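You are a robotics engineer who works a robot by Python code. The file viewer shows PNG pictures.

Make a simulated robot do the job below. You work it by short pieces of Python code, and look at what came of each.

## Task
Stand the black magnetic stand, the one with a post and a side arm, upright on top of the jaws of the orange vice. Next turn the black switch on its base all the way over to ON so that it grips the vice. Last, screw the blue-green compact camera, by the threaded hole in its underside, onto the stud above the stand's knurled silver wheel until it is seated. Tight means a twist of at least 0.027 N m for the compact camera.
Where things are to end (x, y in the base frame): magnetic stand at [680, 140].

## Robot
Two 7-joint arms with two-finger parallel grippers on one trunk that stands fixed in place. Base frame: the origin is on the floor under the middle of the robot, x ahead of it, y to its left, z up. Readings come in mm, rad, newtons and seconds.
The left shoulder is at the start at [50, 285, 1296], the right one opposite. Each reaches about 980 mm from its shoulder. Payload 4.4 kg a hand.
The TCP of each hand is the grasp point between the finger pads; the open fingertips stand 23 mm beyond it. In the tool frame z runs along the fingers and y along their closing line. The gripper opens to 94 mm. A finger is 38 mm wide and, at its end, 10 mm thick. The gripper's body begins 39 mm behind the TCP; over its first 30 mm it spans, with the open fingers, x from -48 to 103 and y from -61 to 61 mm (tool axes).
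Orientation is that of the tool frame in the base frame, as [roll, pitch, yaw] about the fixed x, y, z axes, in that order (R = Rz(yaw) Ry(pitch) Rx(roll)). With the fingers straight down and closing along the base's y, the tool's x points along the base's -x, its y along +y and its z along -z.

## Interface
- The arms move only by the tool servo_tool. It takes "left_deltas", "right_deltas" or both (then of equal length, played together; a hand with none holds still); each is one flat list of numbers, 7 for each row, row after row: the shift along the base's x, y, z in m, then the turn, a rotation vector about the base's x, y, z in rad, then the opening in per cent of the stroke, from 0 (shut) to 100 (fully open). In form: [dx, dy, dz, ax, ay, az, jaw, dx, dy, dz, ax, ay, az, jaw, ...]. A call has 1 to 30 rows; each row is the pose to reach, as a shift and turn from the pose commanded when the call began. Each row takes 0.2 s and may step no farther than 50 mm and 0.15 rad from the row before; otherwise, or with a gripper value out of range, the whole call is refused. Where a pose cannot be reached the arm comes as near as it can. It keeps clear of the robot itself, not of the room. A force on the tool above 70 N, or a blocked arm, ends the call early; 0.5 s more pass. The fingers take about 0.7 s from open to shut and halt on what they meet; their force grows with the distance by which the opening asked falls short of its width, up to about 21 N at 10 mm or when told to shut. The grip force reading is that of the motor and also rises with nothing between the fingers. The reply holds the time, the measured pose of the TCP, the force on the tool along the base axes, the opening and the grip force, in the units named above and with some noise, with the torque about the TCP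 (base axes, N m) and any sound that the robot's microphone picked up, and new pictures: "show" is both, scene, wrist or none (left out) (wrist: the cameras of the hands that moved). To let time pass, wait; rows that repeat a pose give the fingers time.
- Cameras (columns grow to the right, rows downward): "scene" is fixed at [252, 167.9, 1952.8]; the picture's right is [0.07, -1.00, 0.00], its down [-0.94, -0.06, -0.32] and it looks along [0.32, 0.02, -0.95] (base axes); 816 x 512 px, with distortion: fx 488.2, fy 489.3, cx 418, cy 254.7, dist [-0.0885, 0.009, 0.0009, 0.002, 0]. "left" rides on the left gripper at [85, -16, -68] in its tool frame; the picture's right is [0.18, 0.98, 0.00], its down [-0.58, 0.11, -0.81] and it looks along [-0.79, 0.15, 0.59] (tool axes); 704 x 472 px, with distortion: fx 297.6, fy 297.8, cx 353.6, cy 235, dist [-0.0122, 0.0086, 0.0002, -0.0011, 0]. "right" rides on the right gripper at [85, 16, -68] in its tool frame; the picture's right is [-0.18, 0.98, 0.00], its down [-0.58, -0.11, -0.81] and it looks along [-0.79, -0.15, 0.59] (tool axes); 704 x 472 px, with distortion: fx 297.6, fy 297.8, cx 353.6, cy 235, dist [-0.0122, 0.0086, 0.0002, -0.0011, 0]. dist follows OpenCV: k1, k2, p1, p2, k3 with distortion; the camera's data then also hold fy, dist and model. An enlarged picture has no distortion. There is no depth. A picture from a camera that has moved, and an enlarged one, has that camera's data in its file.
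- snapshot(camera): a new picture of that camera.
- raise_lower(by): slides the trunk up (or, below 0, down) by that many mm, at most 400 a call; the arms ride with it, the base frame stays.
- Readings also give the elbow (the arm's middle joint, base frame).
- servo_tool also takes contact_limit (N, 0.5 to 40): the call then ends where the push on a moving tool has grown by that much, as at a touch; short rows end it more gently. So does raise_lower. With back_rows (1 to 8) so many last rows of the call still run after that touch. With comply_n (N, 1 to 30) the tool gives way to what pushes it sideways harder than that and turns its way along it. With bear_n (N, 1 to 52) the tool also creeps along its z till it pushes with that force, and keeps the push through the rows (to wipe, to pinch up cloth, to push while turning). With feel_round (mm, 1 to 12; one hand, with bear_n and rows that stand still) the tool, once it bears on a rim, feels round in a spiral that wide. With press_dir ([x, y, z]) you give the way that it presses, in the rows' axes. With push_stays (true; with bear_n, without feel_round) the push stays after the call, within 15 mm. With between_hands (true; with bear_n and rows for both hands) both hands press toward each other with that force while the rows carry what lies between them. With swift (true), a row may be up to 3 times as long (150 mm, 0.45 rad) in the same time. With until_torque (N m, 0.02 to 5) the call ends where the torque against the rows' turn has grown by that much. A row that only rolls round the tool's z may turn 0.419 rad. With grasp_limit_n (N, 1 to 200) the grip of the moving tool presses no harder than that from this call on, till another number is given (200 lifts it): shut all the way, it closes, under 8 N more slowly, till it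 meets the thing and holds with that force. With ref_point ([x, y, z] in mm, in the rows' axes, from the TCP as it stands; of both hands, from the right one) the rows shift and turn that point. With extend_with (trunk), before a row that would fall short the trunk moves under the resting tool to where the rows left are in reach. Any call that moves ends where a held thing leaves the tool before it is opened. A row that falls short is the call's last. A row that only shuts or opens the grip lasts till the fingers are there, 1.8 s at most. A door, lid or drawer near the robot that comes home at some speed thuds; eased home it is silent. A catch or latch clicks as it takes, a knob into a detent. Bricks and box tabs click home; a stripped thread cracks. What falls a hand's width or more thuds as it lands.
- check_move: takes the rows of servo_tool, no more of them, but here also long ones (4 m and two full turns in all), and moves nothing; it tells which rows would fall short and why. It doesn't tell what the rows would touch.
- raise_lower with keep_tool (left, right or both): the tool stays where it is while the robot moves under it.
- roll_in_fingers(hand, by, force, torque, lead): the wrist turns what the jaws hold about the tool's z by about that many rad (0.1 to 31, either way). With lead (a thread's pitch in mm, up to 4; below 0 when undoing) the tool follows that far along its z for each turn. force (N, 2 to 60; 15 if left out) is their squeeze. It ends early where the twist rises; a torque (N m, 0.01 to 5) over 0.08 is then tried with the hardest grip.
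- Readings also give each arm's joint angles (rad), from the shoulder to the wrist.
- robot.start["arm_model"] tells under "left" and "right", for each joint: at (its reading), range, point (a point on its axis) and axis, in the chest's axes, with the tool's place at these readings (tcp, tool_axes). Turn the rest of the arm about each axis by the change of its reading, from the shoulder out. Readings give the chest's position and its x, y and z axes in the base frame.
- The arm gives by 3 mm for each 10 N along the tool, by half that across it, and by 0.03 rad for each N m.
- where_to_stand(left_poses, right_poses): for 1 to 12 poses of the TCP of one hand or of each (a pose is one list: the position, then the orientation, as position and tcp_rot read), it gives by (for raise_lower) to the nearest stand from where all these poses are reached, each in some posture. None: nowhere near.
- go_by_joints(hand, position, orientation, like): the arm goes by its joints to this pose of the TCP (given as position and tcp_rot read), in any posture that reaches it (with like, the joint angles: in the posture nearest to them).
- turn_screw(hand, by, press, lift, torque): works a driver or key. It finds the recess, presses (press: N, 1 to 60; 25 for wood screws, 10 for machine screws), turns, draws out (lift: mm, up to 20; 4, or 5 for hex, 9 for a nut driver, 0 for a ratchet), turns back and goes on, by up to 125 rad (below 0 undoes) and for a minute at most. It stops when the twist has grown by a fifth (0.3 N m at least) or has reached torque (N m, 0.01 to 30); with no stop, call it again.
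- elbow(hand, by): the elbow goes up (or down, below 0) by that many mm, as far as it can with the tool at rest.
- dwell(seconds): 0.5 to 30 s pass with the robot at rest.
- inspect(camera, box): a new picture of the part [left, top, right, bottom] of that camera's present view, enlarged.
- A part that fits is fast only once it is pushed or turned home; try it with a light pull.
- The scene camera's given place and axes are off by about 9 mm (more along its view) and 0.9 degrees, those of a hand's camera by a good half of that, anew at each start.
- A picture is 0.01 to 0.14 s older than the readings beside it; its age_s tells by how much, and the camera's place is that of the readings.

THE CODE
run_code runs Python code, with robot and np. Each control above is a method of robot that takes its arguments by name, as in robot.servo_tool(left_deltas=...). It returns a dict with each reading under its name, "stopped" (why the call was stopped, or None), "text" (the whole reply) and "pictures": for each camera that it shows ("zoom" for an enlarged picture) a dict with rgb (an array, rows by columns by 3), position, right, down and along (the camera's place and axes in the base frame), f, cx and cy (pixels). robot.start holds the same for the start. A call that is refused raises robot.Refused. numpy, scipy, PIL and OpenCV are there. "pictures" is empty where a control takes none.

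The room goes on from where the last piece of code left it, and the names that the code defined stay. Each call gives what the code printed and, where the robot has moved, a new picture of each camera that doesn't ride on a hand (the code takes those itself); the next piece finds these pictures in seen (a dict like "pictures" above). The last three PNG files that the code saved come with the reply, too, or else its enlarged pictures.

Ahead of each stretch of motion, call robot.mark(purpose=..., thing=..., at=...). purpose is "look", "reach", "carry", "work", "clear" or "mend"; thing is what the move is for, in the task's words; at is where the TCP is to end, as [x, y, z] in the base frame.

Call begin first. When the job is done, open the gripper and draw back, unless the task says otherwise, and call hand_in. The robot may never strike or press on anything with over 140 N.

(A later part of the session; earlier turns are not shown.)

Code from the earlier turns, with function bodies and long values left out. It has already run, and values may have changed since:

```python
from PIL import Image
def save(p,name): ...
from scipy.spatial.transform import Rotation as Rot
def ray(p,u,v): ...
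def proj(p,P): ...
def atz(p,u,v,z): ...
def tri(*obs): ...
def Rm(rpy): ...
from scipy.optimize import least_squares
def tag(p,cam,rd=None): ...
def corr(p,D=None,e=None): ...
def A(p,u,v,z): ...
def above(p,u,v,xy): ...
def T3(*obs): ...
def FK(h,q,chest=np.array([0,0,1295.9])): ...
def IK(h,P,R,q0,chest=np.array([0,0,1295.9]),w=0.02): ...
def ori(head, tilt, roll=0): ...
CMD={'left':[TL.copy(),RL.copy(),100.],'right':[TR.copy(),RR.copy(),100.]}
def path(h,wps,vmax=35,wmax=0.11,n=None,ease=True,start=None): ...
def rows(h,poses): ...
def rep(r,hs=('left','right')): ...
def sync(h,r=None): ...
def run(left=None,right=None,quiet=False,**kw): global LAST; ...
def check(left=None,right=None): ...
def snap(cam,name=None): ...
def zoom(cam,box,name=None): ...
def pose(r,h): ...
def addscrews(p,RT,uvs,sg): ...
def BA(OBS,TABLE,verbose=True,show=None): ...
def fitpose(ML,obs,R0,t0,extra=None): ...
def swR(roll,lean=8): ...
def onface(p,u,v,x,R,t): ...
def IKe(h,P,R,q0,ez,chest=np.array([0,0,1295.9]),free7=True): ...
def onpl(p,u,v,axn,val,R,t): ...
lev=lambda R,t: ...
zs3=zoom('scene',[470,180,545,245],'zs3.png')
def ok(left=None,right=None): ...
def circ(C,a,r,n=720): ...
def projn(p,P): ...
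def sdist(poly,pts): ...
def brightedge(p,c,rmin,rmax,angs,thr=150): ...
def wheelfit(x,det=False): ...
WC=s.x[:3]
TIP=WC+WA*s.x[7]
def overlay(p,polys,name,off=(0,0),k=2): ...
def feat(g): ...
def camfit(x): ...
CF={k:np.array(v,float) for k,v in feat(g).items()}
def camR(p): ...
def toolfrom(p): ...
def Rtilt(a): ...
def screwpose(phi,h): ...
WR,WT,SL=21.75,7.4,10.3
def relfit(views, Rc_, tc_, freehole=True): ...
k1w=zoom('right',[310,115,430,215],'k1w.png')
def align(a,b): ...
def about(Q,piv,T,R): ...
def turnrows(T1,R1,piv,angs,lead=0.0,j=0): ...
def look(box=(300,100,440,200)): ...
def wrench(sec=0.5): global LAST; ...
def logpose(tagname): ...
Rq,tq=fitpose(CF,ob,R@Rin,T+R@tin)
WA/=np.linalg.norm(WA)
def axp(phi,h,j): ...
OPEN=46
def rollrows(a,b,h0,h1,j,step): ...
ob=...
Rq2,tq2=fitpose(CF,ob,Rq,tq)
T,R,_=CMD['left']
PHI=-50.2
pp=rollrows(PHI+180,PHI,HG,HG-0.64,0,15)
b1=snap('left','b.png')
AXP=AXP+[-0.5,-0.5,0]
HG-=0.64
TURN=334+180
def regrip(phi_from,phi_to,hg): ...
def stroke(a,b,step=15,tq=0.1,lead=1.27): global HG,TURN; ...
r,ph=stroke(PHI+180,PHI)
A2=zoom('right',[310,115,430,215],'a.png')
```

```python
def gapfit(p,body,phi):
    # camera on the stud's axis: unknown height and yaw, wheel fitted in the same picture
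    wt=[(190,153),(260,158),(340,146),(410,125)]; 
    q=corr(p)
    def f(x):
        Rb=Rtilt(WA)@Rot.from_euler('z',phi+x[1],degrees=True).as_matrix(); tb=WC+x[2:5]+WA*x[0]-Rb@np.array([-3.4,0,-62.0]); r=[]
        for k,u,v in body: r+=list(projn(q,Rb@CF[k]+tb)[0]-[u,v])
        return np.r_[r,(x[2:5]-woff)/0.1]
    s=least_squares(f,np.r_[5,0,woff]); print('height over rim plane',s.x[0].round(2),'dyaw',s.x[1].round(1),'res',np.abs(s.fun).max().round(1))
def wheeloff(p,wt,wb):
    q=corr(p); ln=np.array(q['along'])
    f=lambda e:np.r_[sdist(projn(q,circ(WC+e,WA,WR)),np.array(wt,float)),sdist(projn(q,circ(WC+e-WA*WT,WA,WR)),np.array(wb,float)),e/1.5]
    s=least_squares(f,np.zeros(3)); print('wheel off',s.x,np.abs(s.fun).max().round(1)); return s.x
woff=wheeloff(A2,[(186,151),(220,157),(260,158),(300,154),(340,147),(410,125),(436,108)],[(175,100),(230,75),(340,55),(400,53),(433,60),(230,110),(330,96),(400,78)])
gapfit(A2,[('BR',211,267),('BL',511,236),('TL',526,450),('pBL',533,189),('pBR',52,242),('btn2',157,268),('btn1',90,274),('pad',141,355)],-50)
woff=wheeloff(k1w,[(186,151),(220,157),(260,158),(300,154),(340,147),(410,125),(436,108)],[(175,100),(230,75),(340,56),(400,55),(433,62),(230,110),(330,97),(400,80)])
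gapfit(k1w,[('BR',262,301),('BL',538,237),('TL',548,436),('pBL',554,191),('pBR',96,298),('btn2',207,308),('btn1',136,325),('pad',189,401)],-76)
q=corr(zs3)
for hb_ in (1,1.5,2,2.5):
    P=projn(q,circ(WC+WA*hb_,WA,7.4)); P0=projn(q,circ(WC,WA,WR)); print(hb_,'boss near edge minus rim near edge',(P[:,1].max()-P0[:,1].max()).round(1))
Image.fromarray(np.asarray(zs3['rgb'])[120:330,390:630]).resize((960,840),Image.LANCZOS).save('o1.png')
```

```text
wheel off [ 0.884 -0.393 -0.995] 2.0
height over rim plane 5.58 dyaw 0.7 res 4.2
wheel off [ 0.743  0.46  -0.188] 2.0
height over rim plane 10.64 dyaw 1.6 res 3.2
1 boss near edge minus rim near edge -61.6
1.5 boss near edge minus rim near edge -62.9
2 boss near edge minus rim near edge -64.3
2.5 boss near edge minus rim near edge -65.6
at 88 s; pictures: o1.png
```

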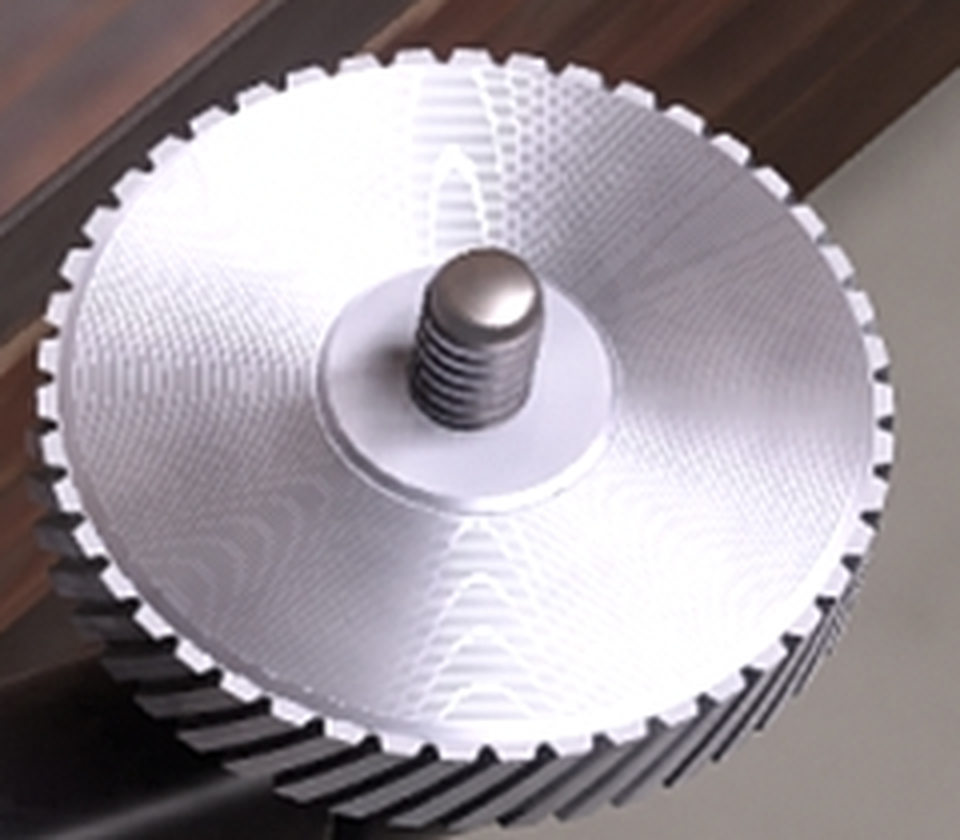

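```python
for i in range(2):
    regrip(PHI,PHI+180,HG); r,ph=stroke(PHI+180,PHI)
    if r['stopped']: break
    if i==0:
        zz=zoom('scene',[450,150,590,270],'zz0.png')
A3=zoom('right',[310,115,430,215],'a.png'); zz=zoom('scene',[450,150,590,270],'zz.png')
```

```text
t 92.6 stopped: None
left [619.7, 42.6, 1310.0] [-2.983, -0.038, 2.263] F [-0.5, -0.6, -0.1] T [0.03, -0.01, 0.02] w 31.1 4.1 
   q [1.962, 0.302, -1.731, 1.374, 2.107, -1.614, 0.178] elb [424.2, 391.8, 1445.4]
t 95.6 stopped: None
left [621.2, 41.5, 1309.9] [2.979, 0.033, -0.884] F [0.4, -0.5, -0.1] T [0.03, 0.08, 0.0] w 30.9 4.5 
   q [1.733, 0.3, -1.388, 1.374, 1.852, -1.819, -2.878] elb [451.0, 390.7, 1366.2]
phi -50.5 turned 874 []
t 101.4 stopped: None
left [621.1, 41.5, 1309.5] [-2.982, -0.03, 2.264] F [0.0, -0.3, -0.5] T [0.0, -0.02, 0.02] w 31.0 3.7 
   q [1.967, 0.302, -1.744, 1.374, 2.115, -1.602, 0.175] elb [429.2, 389.0, 1450.9]
t 104.4 stopped: None
left [619.6, 41.9, 1309.1] [2.979, 0.031, -0.882] F [0.1, 0.6, 0.5] T [0.04, -0.02, -0.01] w 31.0 3.8 
   q [1.735, 0.302, -1.395, 1.377, 1.857, -1.812, -2.876] elb [451.5, 391.2, 1367.4]
phi -50.4 turned 1055 []
at 104 s; pictures: scene, zz0.png, a.png, zz.png
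```

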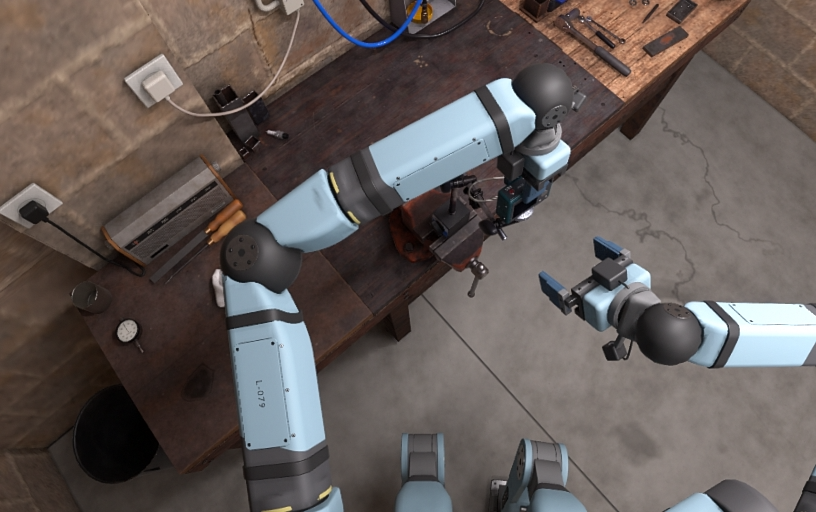

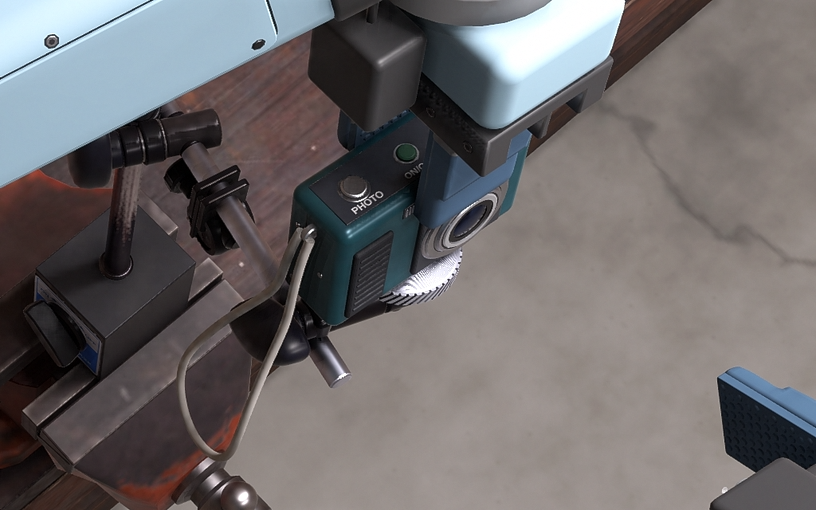

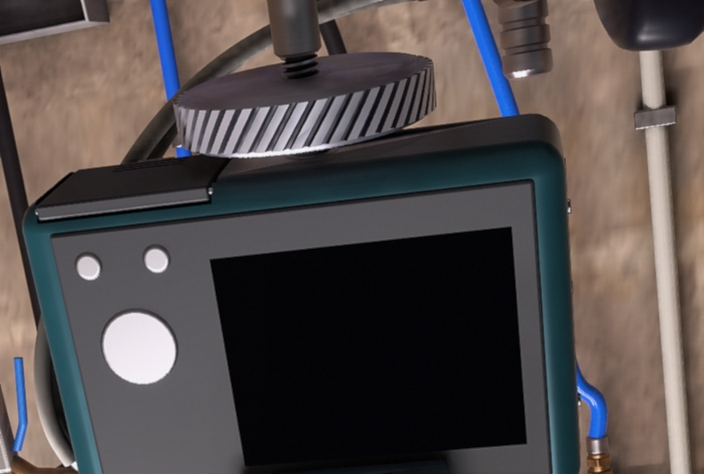

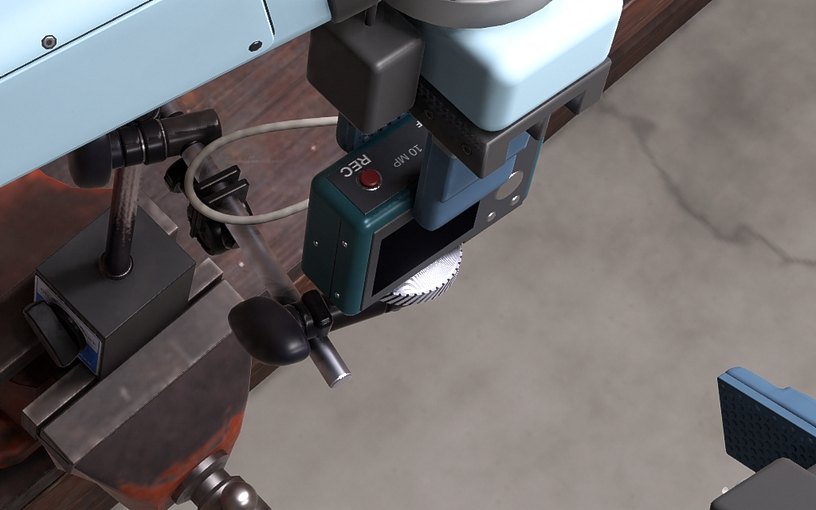

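```python
regrip(PHI,PHI+180,HG); r,ph=stroke(PHI+180,PHI,step=10,tq=0.08)
A4=zoom('right',[310,115,430,215],'a.png'); b1=zoom('left',[240,20,470,250],'b.png')
```

```text
t 108.9 stopped: None
left [619.7, 41.6, 1309.1] [-2.982, -0.031, 2.261] F [0.9, 0.0, -0.4] T [-0.02, 0.02, -0.02] w 31.0 4.0 
   q [1.967, 0.302, -1.742, 1.374, 2.114, -1.604, 0.175] elb [428.2, 391.0, 1447.5]
t 113.1 stopped: None
left [619.7, 41.6, 1308.8] [2.98, 0.037, -0.88] F [-0.6, -1.1, 0.4] T [-0.09, 0.0, 0.03] w 31.0 3.9 
   q [1.747, 0.3, -1.408, 1.37, 1.869, -1.81, -2.878] elb [449.0, 388.9, 1369.4]
phi -50.2 turned 1235 []
at 114 s; pictures: scene, a.png, b.png
```

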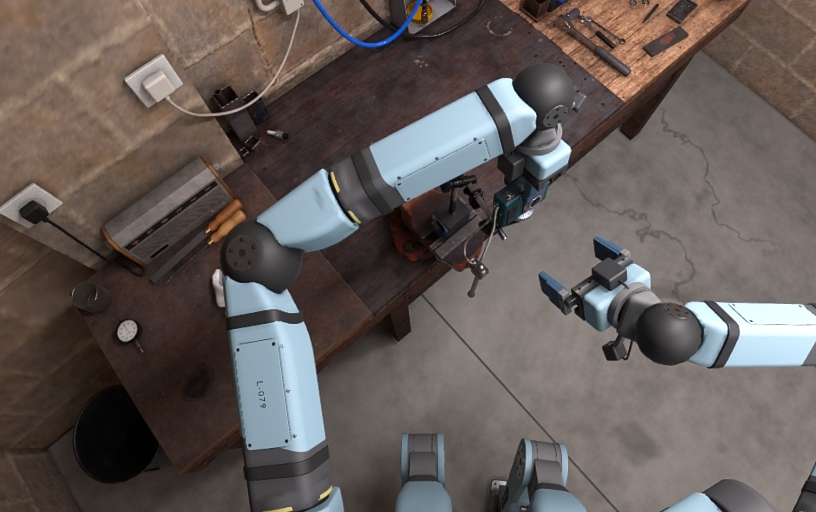

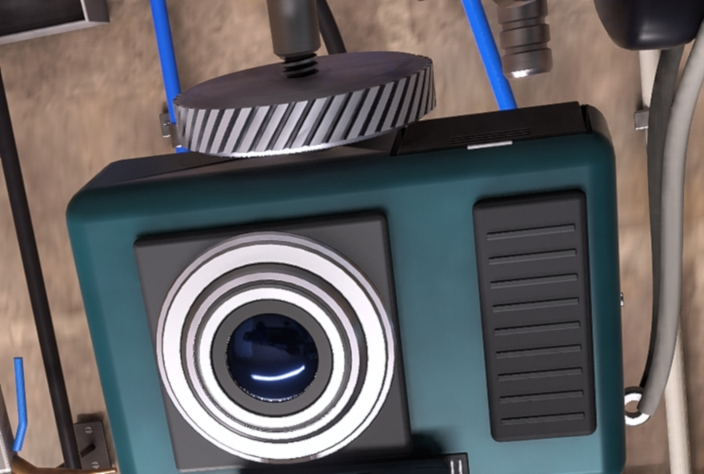

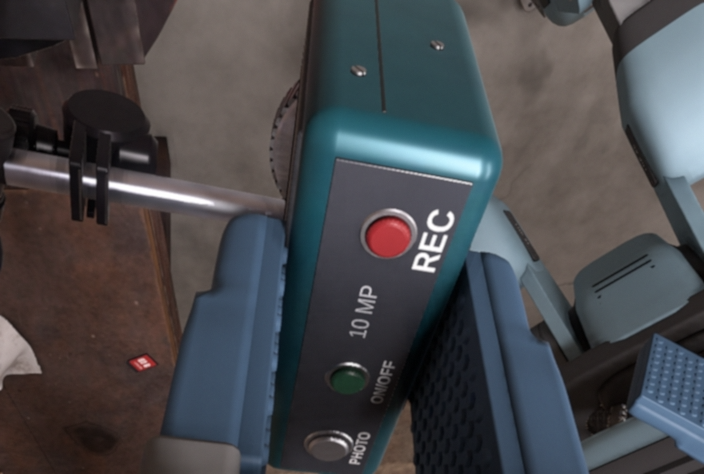

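```python
pp=[axp(PHI,HG,OPEN),axp(PHI,HG+10,OPEN),axp(PHI,HG+16,OPEN)]+rollrows(PHI,PHI+180,HG+16,HG+16,OPEN,23)
HG-=1.2
pp+=[axp(PHI+180,HG+7,OPEN),axp(PHI+180,HG,39),axp(PHI+180,HG,0)]
assert ok(left=pp); run(left=pp,grasp_limit_n=4)
r,ph=stroke(PHI+180,PHI,step=8,tq=0.08)
A5=zoom('right',[310,115,430,215],'a.png'); b1=zoom('left',[240,20,470,250],'b.png')
```

```text
t 118.2 stopped: None
left [619.6, 42.4, 1307.0] [-2.979, -0.034, 2.264] F [-1.5, -2.5, -0.2] T [-0.08, 0.06, -0.02] w 33.4 4.0 
   q [1.974, 0.3, -1.758, 1.377, 2.126, -1.593, 0.173] elb [423.9, 389.5, 1449.1]
t 120.4 stopped: stopped in row 9 (left hand): the held thing left the tool; the commanded pose is now the measured one
left [619.7, 42.9, 1306.5] [-3.01, 0.102, 1.365] F [-0.4, 0.4, -0.4] T [0.05, 0.01, -0.01] w 31.3 3.2 
   q [1.894, 0.307, -1.632, 1.37, 2.033, -1.676, -0.7] elb [437.2, 391.5, 1423.6]
phi 77.9 turned 1287 []
at 121 s; pictures: scene, a.png, b.png
```

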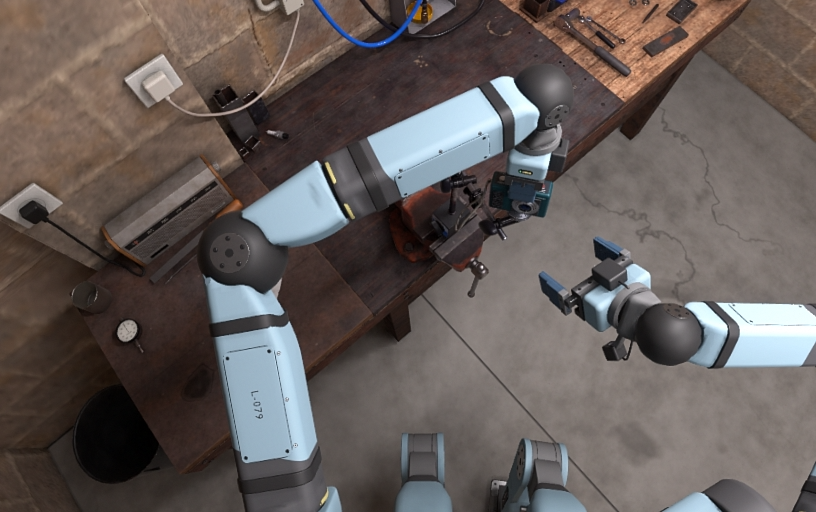

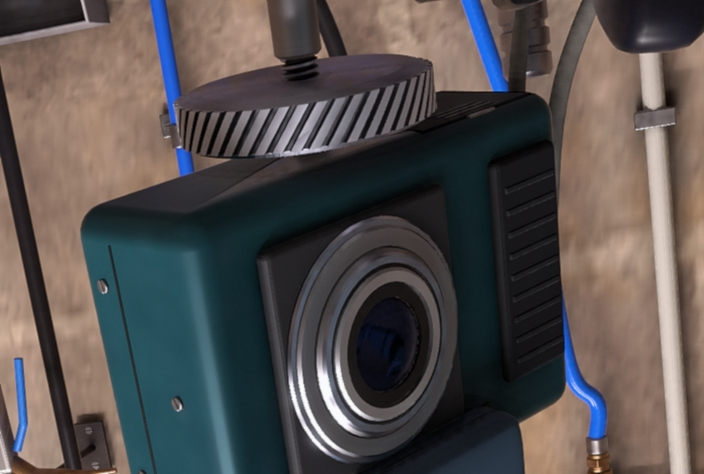

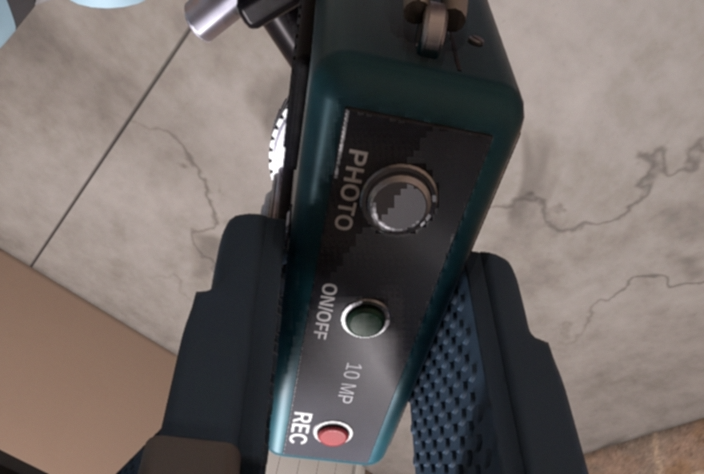

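```python
HG=(CMD['left'][0]-AXP)@WA+0.3; print(HG, Rtilt(WA).T@(CMD['left'][0]-AXP))
r,ph=stroke(ph,PHI,step=8,tq=0.08)
A5=zoom('right',[310,115,430,215],'a.png'); b1=zoom('left',[240,20,470,250],'b.png')
```

```text
68.56317024819607 [ 1.082  1.754 68.263]
t 125.1 stopped: None
left [619.8, 42.1, 1307.2] [2.981, 0.037, -0.878] F [0.9, 2.4, 0.1] T [0.08, 0.02, -0.03] w 31.3 3.6 
   q [1.742, 0.3, -1.403, 1.375, 1.861, -1.813, -2.871] elb [450.0, 392.5, 1367.6]
phi -50.1 turned 1415 []
at 125 s; pictures: scene, a.png, b.png
```

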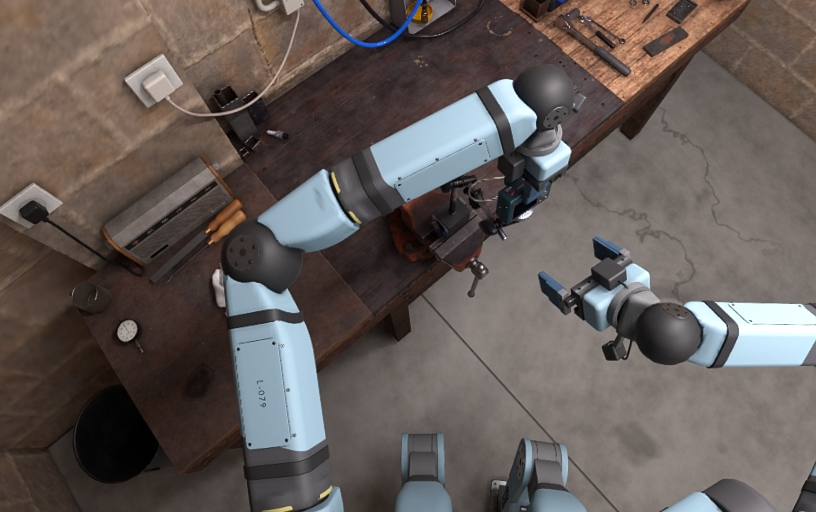

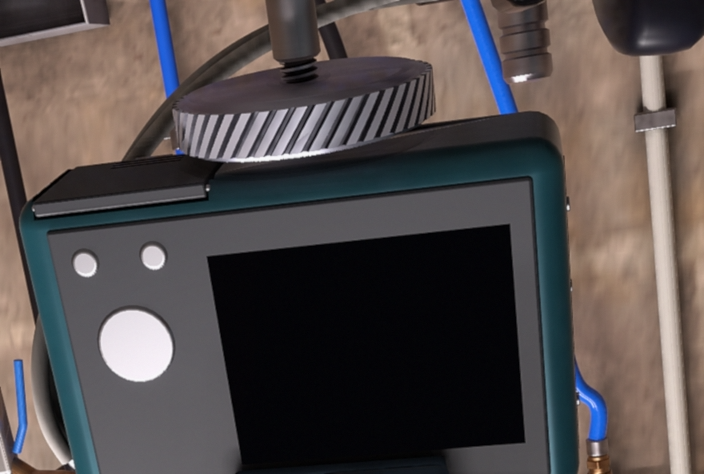

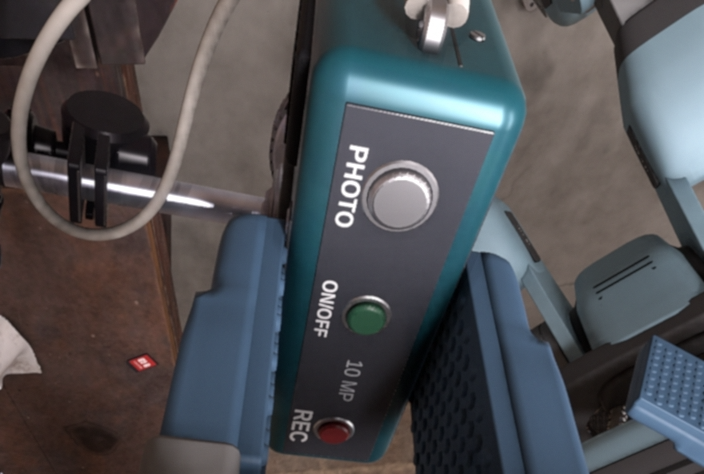

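```python
AXP=AXP+[0.4,0.9,0]; HG+=0.8
regrip(PHI,PHI+180,HG)
r,ph=stroke(PHI+180,PHI,step=8,tq=0.08)
A6=zoom('right',[310,115,430,215],'a.png'); b1=zoom('left',[240,20,470,250],'b.png')
```

```text
t 129.1 stopped: None
left [620.1, 42.2, 1308.5] [-2.981, -0.03, 2.266] F [0.3, 0.9, 1.0] T [-0.03, 0.0, 0.02] w 30.9 4.8 
   q [1.986, 0.298, -1.77, 1.377, 2.135, -1.583, 0.168] elb [424.2, 392.7, 1456.4]
t 132.9 stopped: stopped in row 17 (left hand): the torque grew by the amount asked; the commanded pose is now the measured one
left [619.7, 42.5, 1308.4] [3.094, 0.163, 0.215] F [0.6, -0.5, 0.5] T [0.0, -0.01, 0.01] w 32.2 0.6 
   q [1.808, 0.311, -1.503, 1.374, 1.939, -1.745, -1.803] elb [442.7, 392.4, 1394.8]
phi 12.5 turned 1532 []
at 134 s; pictures: scene, a.png, b.png
```

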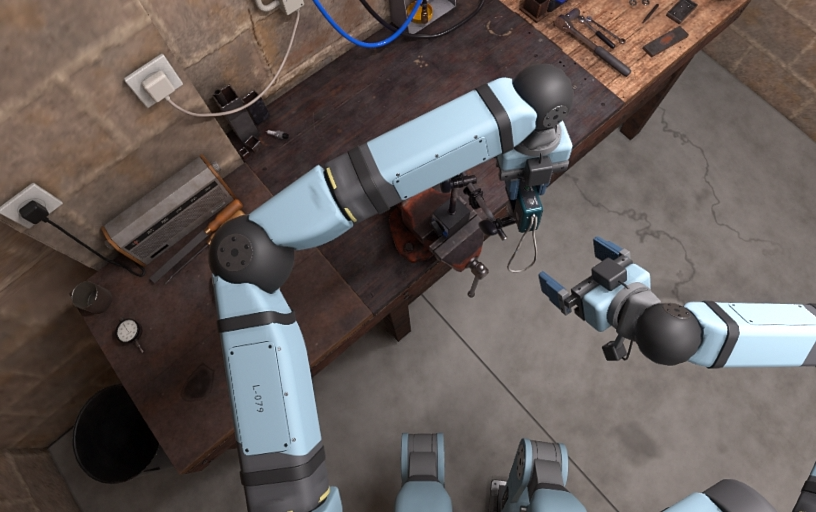

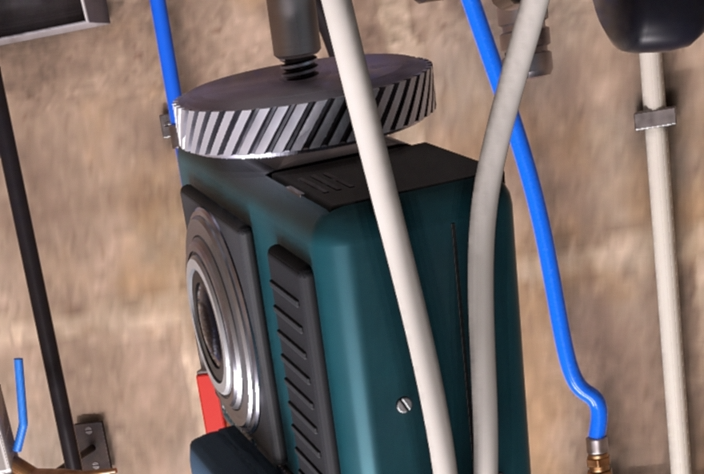

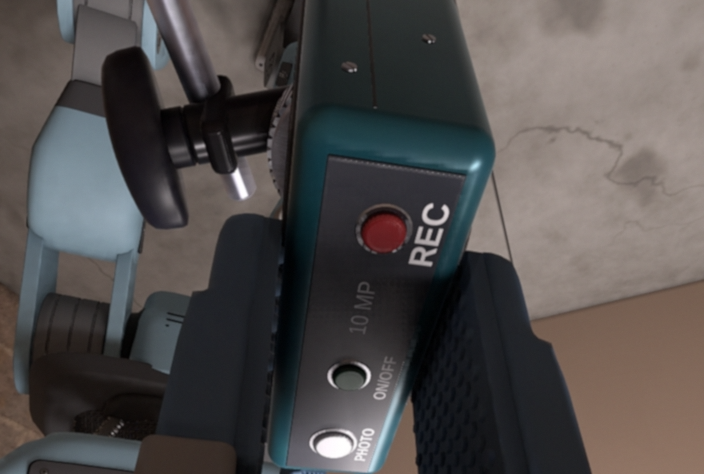

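```python
def camyaw(p,ob):
    R_,T_=toolfrom(p); Rg_=R_@np.diag([-1,1,-1.]); Rq_,tq_=fitpose(CF,ob,Rg_,T_+R_@[-3.5,0,15],lambda R,t:list((R[:,2]-WA)[:2]/0.004))
    print('camera yaw',np.degrees(np.arctan2(*(Rtilt(WA).T@Rq_[:,0])[1::-1])).round(1),'hand',np.degrees(np.arctan2(*(Rtilt(WA).T@R_[:,0])[1::-1])).round(1),'top in tool',(R_.T@(tq_-T_)).round(1))
camyaw(b1,[(b1,'cRB',329,155),(b1,'cRF',466,174),(b1,'crec',384,229),(b1,'con',349,376),(b1,'cph',331,442),(b1,'Rbt',349,67),(b1,'Rfm',429,38),(b1,'sRt',375,107)])
P,R,_=CMD['left']
def rolled(a): return Rot.from_rotvec(-WA*np.radians(a)).as_matrix()@R
r=run(left=[(P,rolled(0.4),0),(P,rolled(0.8),0)]+[(P,rolled(1.0),0)]*5,grasp_limit_n=3)
print('twist',np.array(r['left_wrist_torque'])@WA,[l for l in r['text'].split('\n') if 'heard' in l or 'mean' in l])
tw=[]
for i in range(3):
    d=robot.dwell(seconds=0.5); tw.append(np.array(d['left_wrist_torque'])@WA); print(d['left_wrist_torque'],d['left_grip_width'],d['left_grip_force'])
print(tw)
A7=zoom('right',[310,115,430,215],'a.png'); b1=zoom('left',[240,20,470,250],'b.png')
```

```text
t [ 612.8   39.7 1292.9] rpy [   2.2   -9.3 -166.4] up [0.147 0.076 0.986] sd [0.2 0.2 0.3] [0.2 0.2 0.2] res 2.5
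camera yaw -166.2 hand 12.4 top in tool [-4.9 -0.2 16.4]
t 136.5 stopped: None
left [619.9, 42.4, 1308.3] [3.096, 0.165, 0.197] F [0.3, -0.4, 0.4] T [0.03, 0.01, 0.14] w 32.5 2.8 
   q [1.806, 0.307, -1.501, 1.37, 1.939, -1.752, -1.82] elb [446.3, 392.2, 1388.5]
twist 0.14323003839187798 ['left_mean force: [-0.09, -0.03, 0.07]', 'right_mean force: [0.33, -0.13, 0.02]']
[0.02, 0.01, 0.15] 32.5 2.5
[0.0, 0.0, 0.13] 32.5 2.3
[0.01, -0.02, 0.16] 32.5 2.8
[np.float64(0.15163238717665184), np.float64(0.12821584133718078), np.float64(0.15772409004561294)]
at 138 s; pictures: scene, a.png, b.png
```

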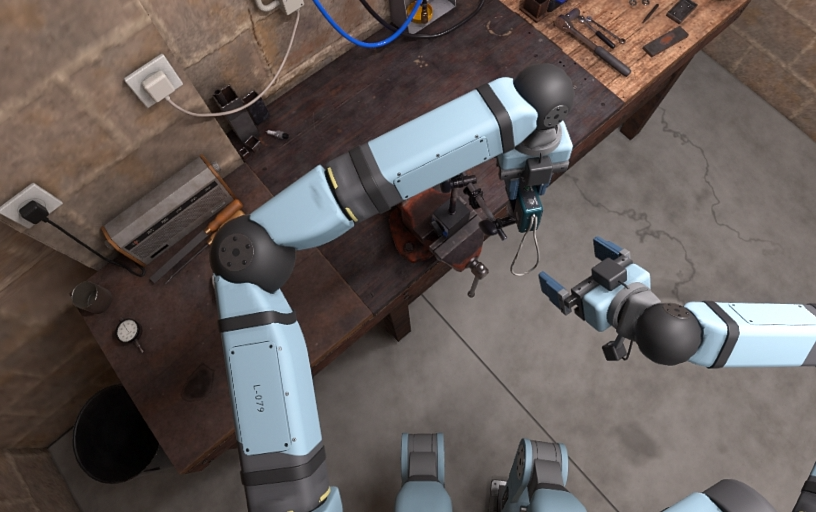

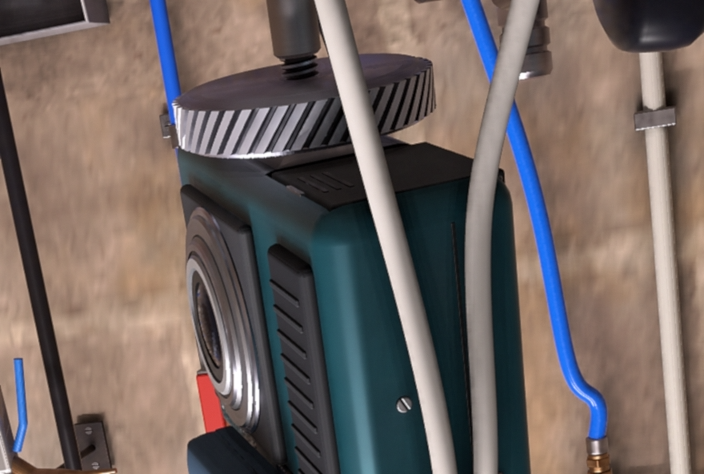

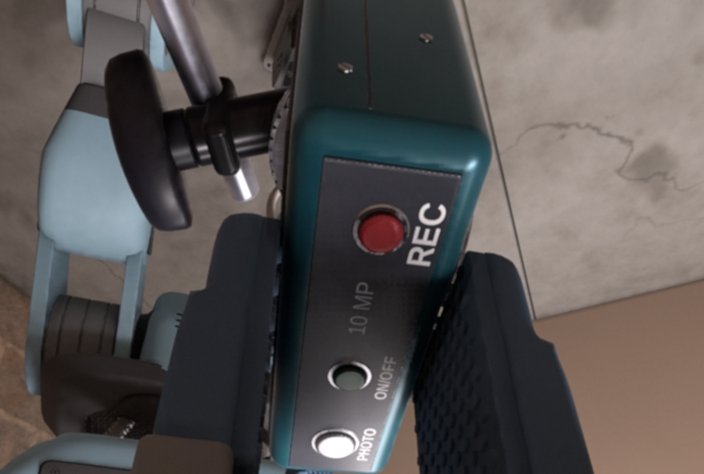

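```python
P,R,_=CMD['left']
END=np.array([545,150,1400.])
robot.mark(purpose='clear',thing='blue-green compact camera',at=[float(v) for v in END])
ppl=[(P,R,60)]+path('left',[(P+WA*45,R,90),(END,ori(15,88),100)],vmax=28,start=(P,R,60))
Pr,Rr_,_=CMD['right']
ppr=path('right',[(Pr+[-55,-40,0],Rr_,100)],n=len(ppl))
assert ok(left=ppl,right=ppr)
r=run(left=ppl,right=ppr); print([l for l in r['text'].split('\n') if 'heard' in l])
robot.dwell(seconds=2)
f1=snap('right'); u,v=proj(corr(f1),TIP+WA*5); f2=zoom('right',[u-70,v-55,u+70,v+55],'f2.png')
f3=zoom('scene',[400,150,580,290],'f3.png'); n3b=zoom('scene',[415,195,490,260],'n3.png')
```

```text
t 140.3 stopped: None
left [545.4, 148.8, 1398.4] [-3.14, -0.034, 0.255] F [0.0, -0.1, 0.5] T [0.02, 0.01, 0.02] w 93.3 0.2 
   q [2.042, 0.576, -1.536, 1.689, 1.972, -1.801, -1.719] elb [373.8, 498.5, 1460.4]
right [440.6, -87.3, 1263.1] [3.136, 0.959, -2.517] F [-0.8, -0.8, 0.5] T [-0.02, -0.05, 0.01] w 94.2 0.0 
   q [1.583, 0.764, -1.372, 2.454, -2.264, 1.248, -1.974] elb [366.9, -559.9, 1302.2]
[]
at 142 s; pictures: scene, f2.png, f3.png, n3.png
```

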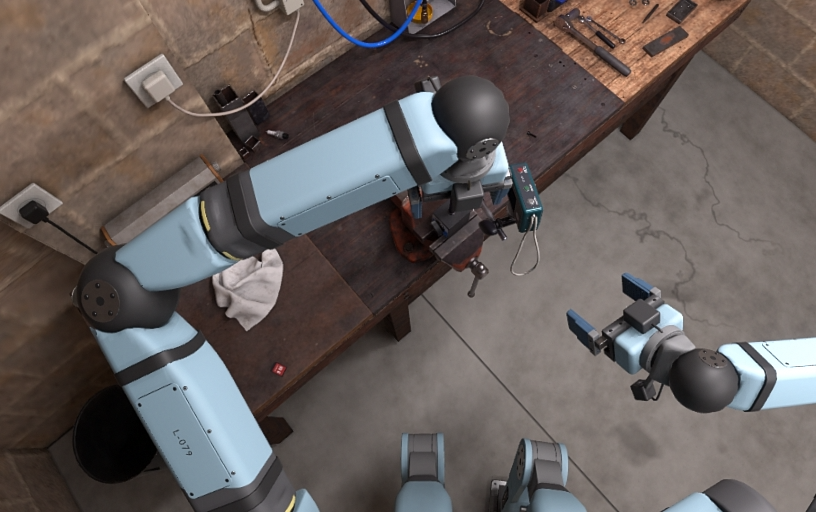

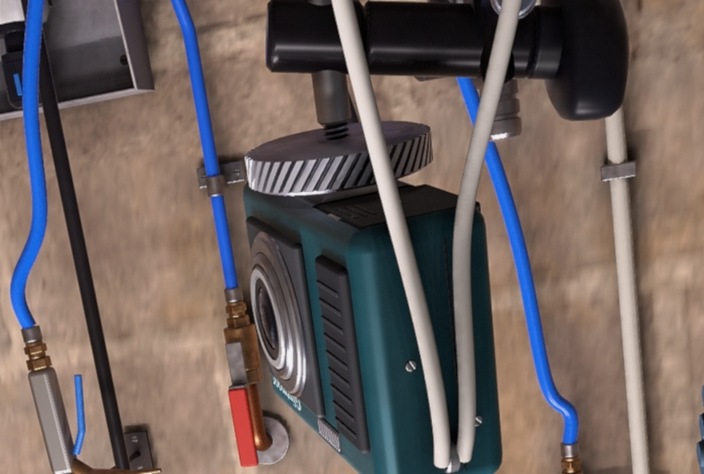

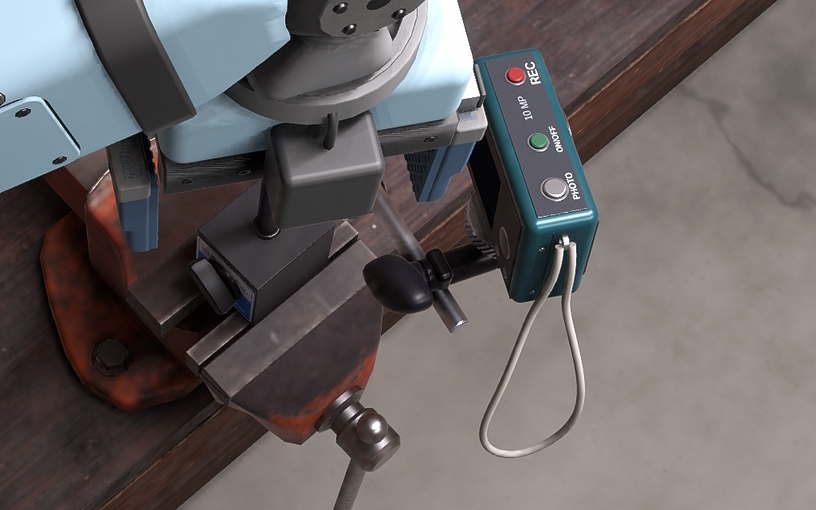

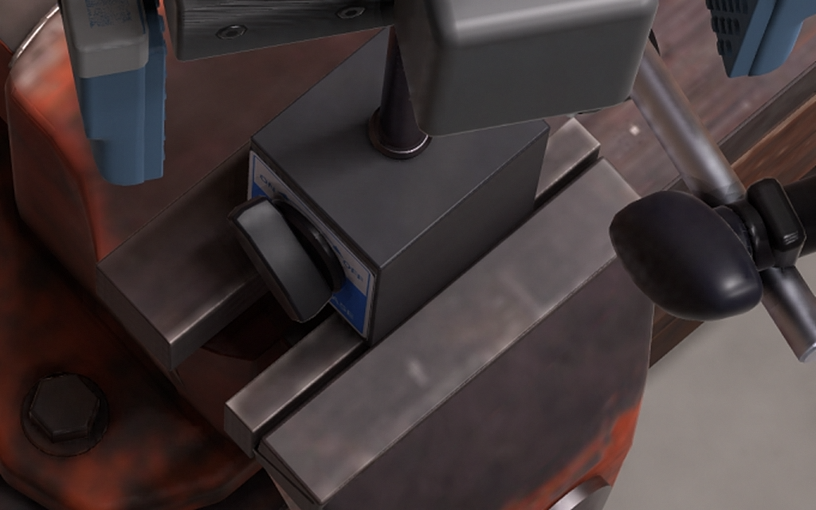

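Request:
hand_in()

```text
Handed in.
```

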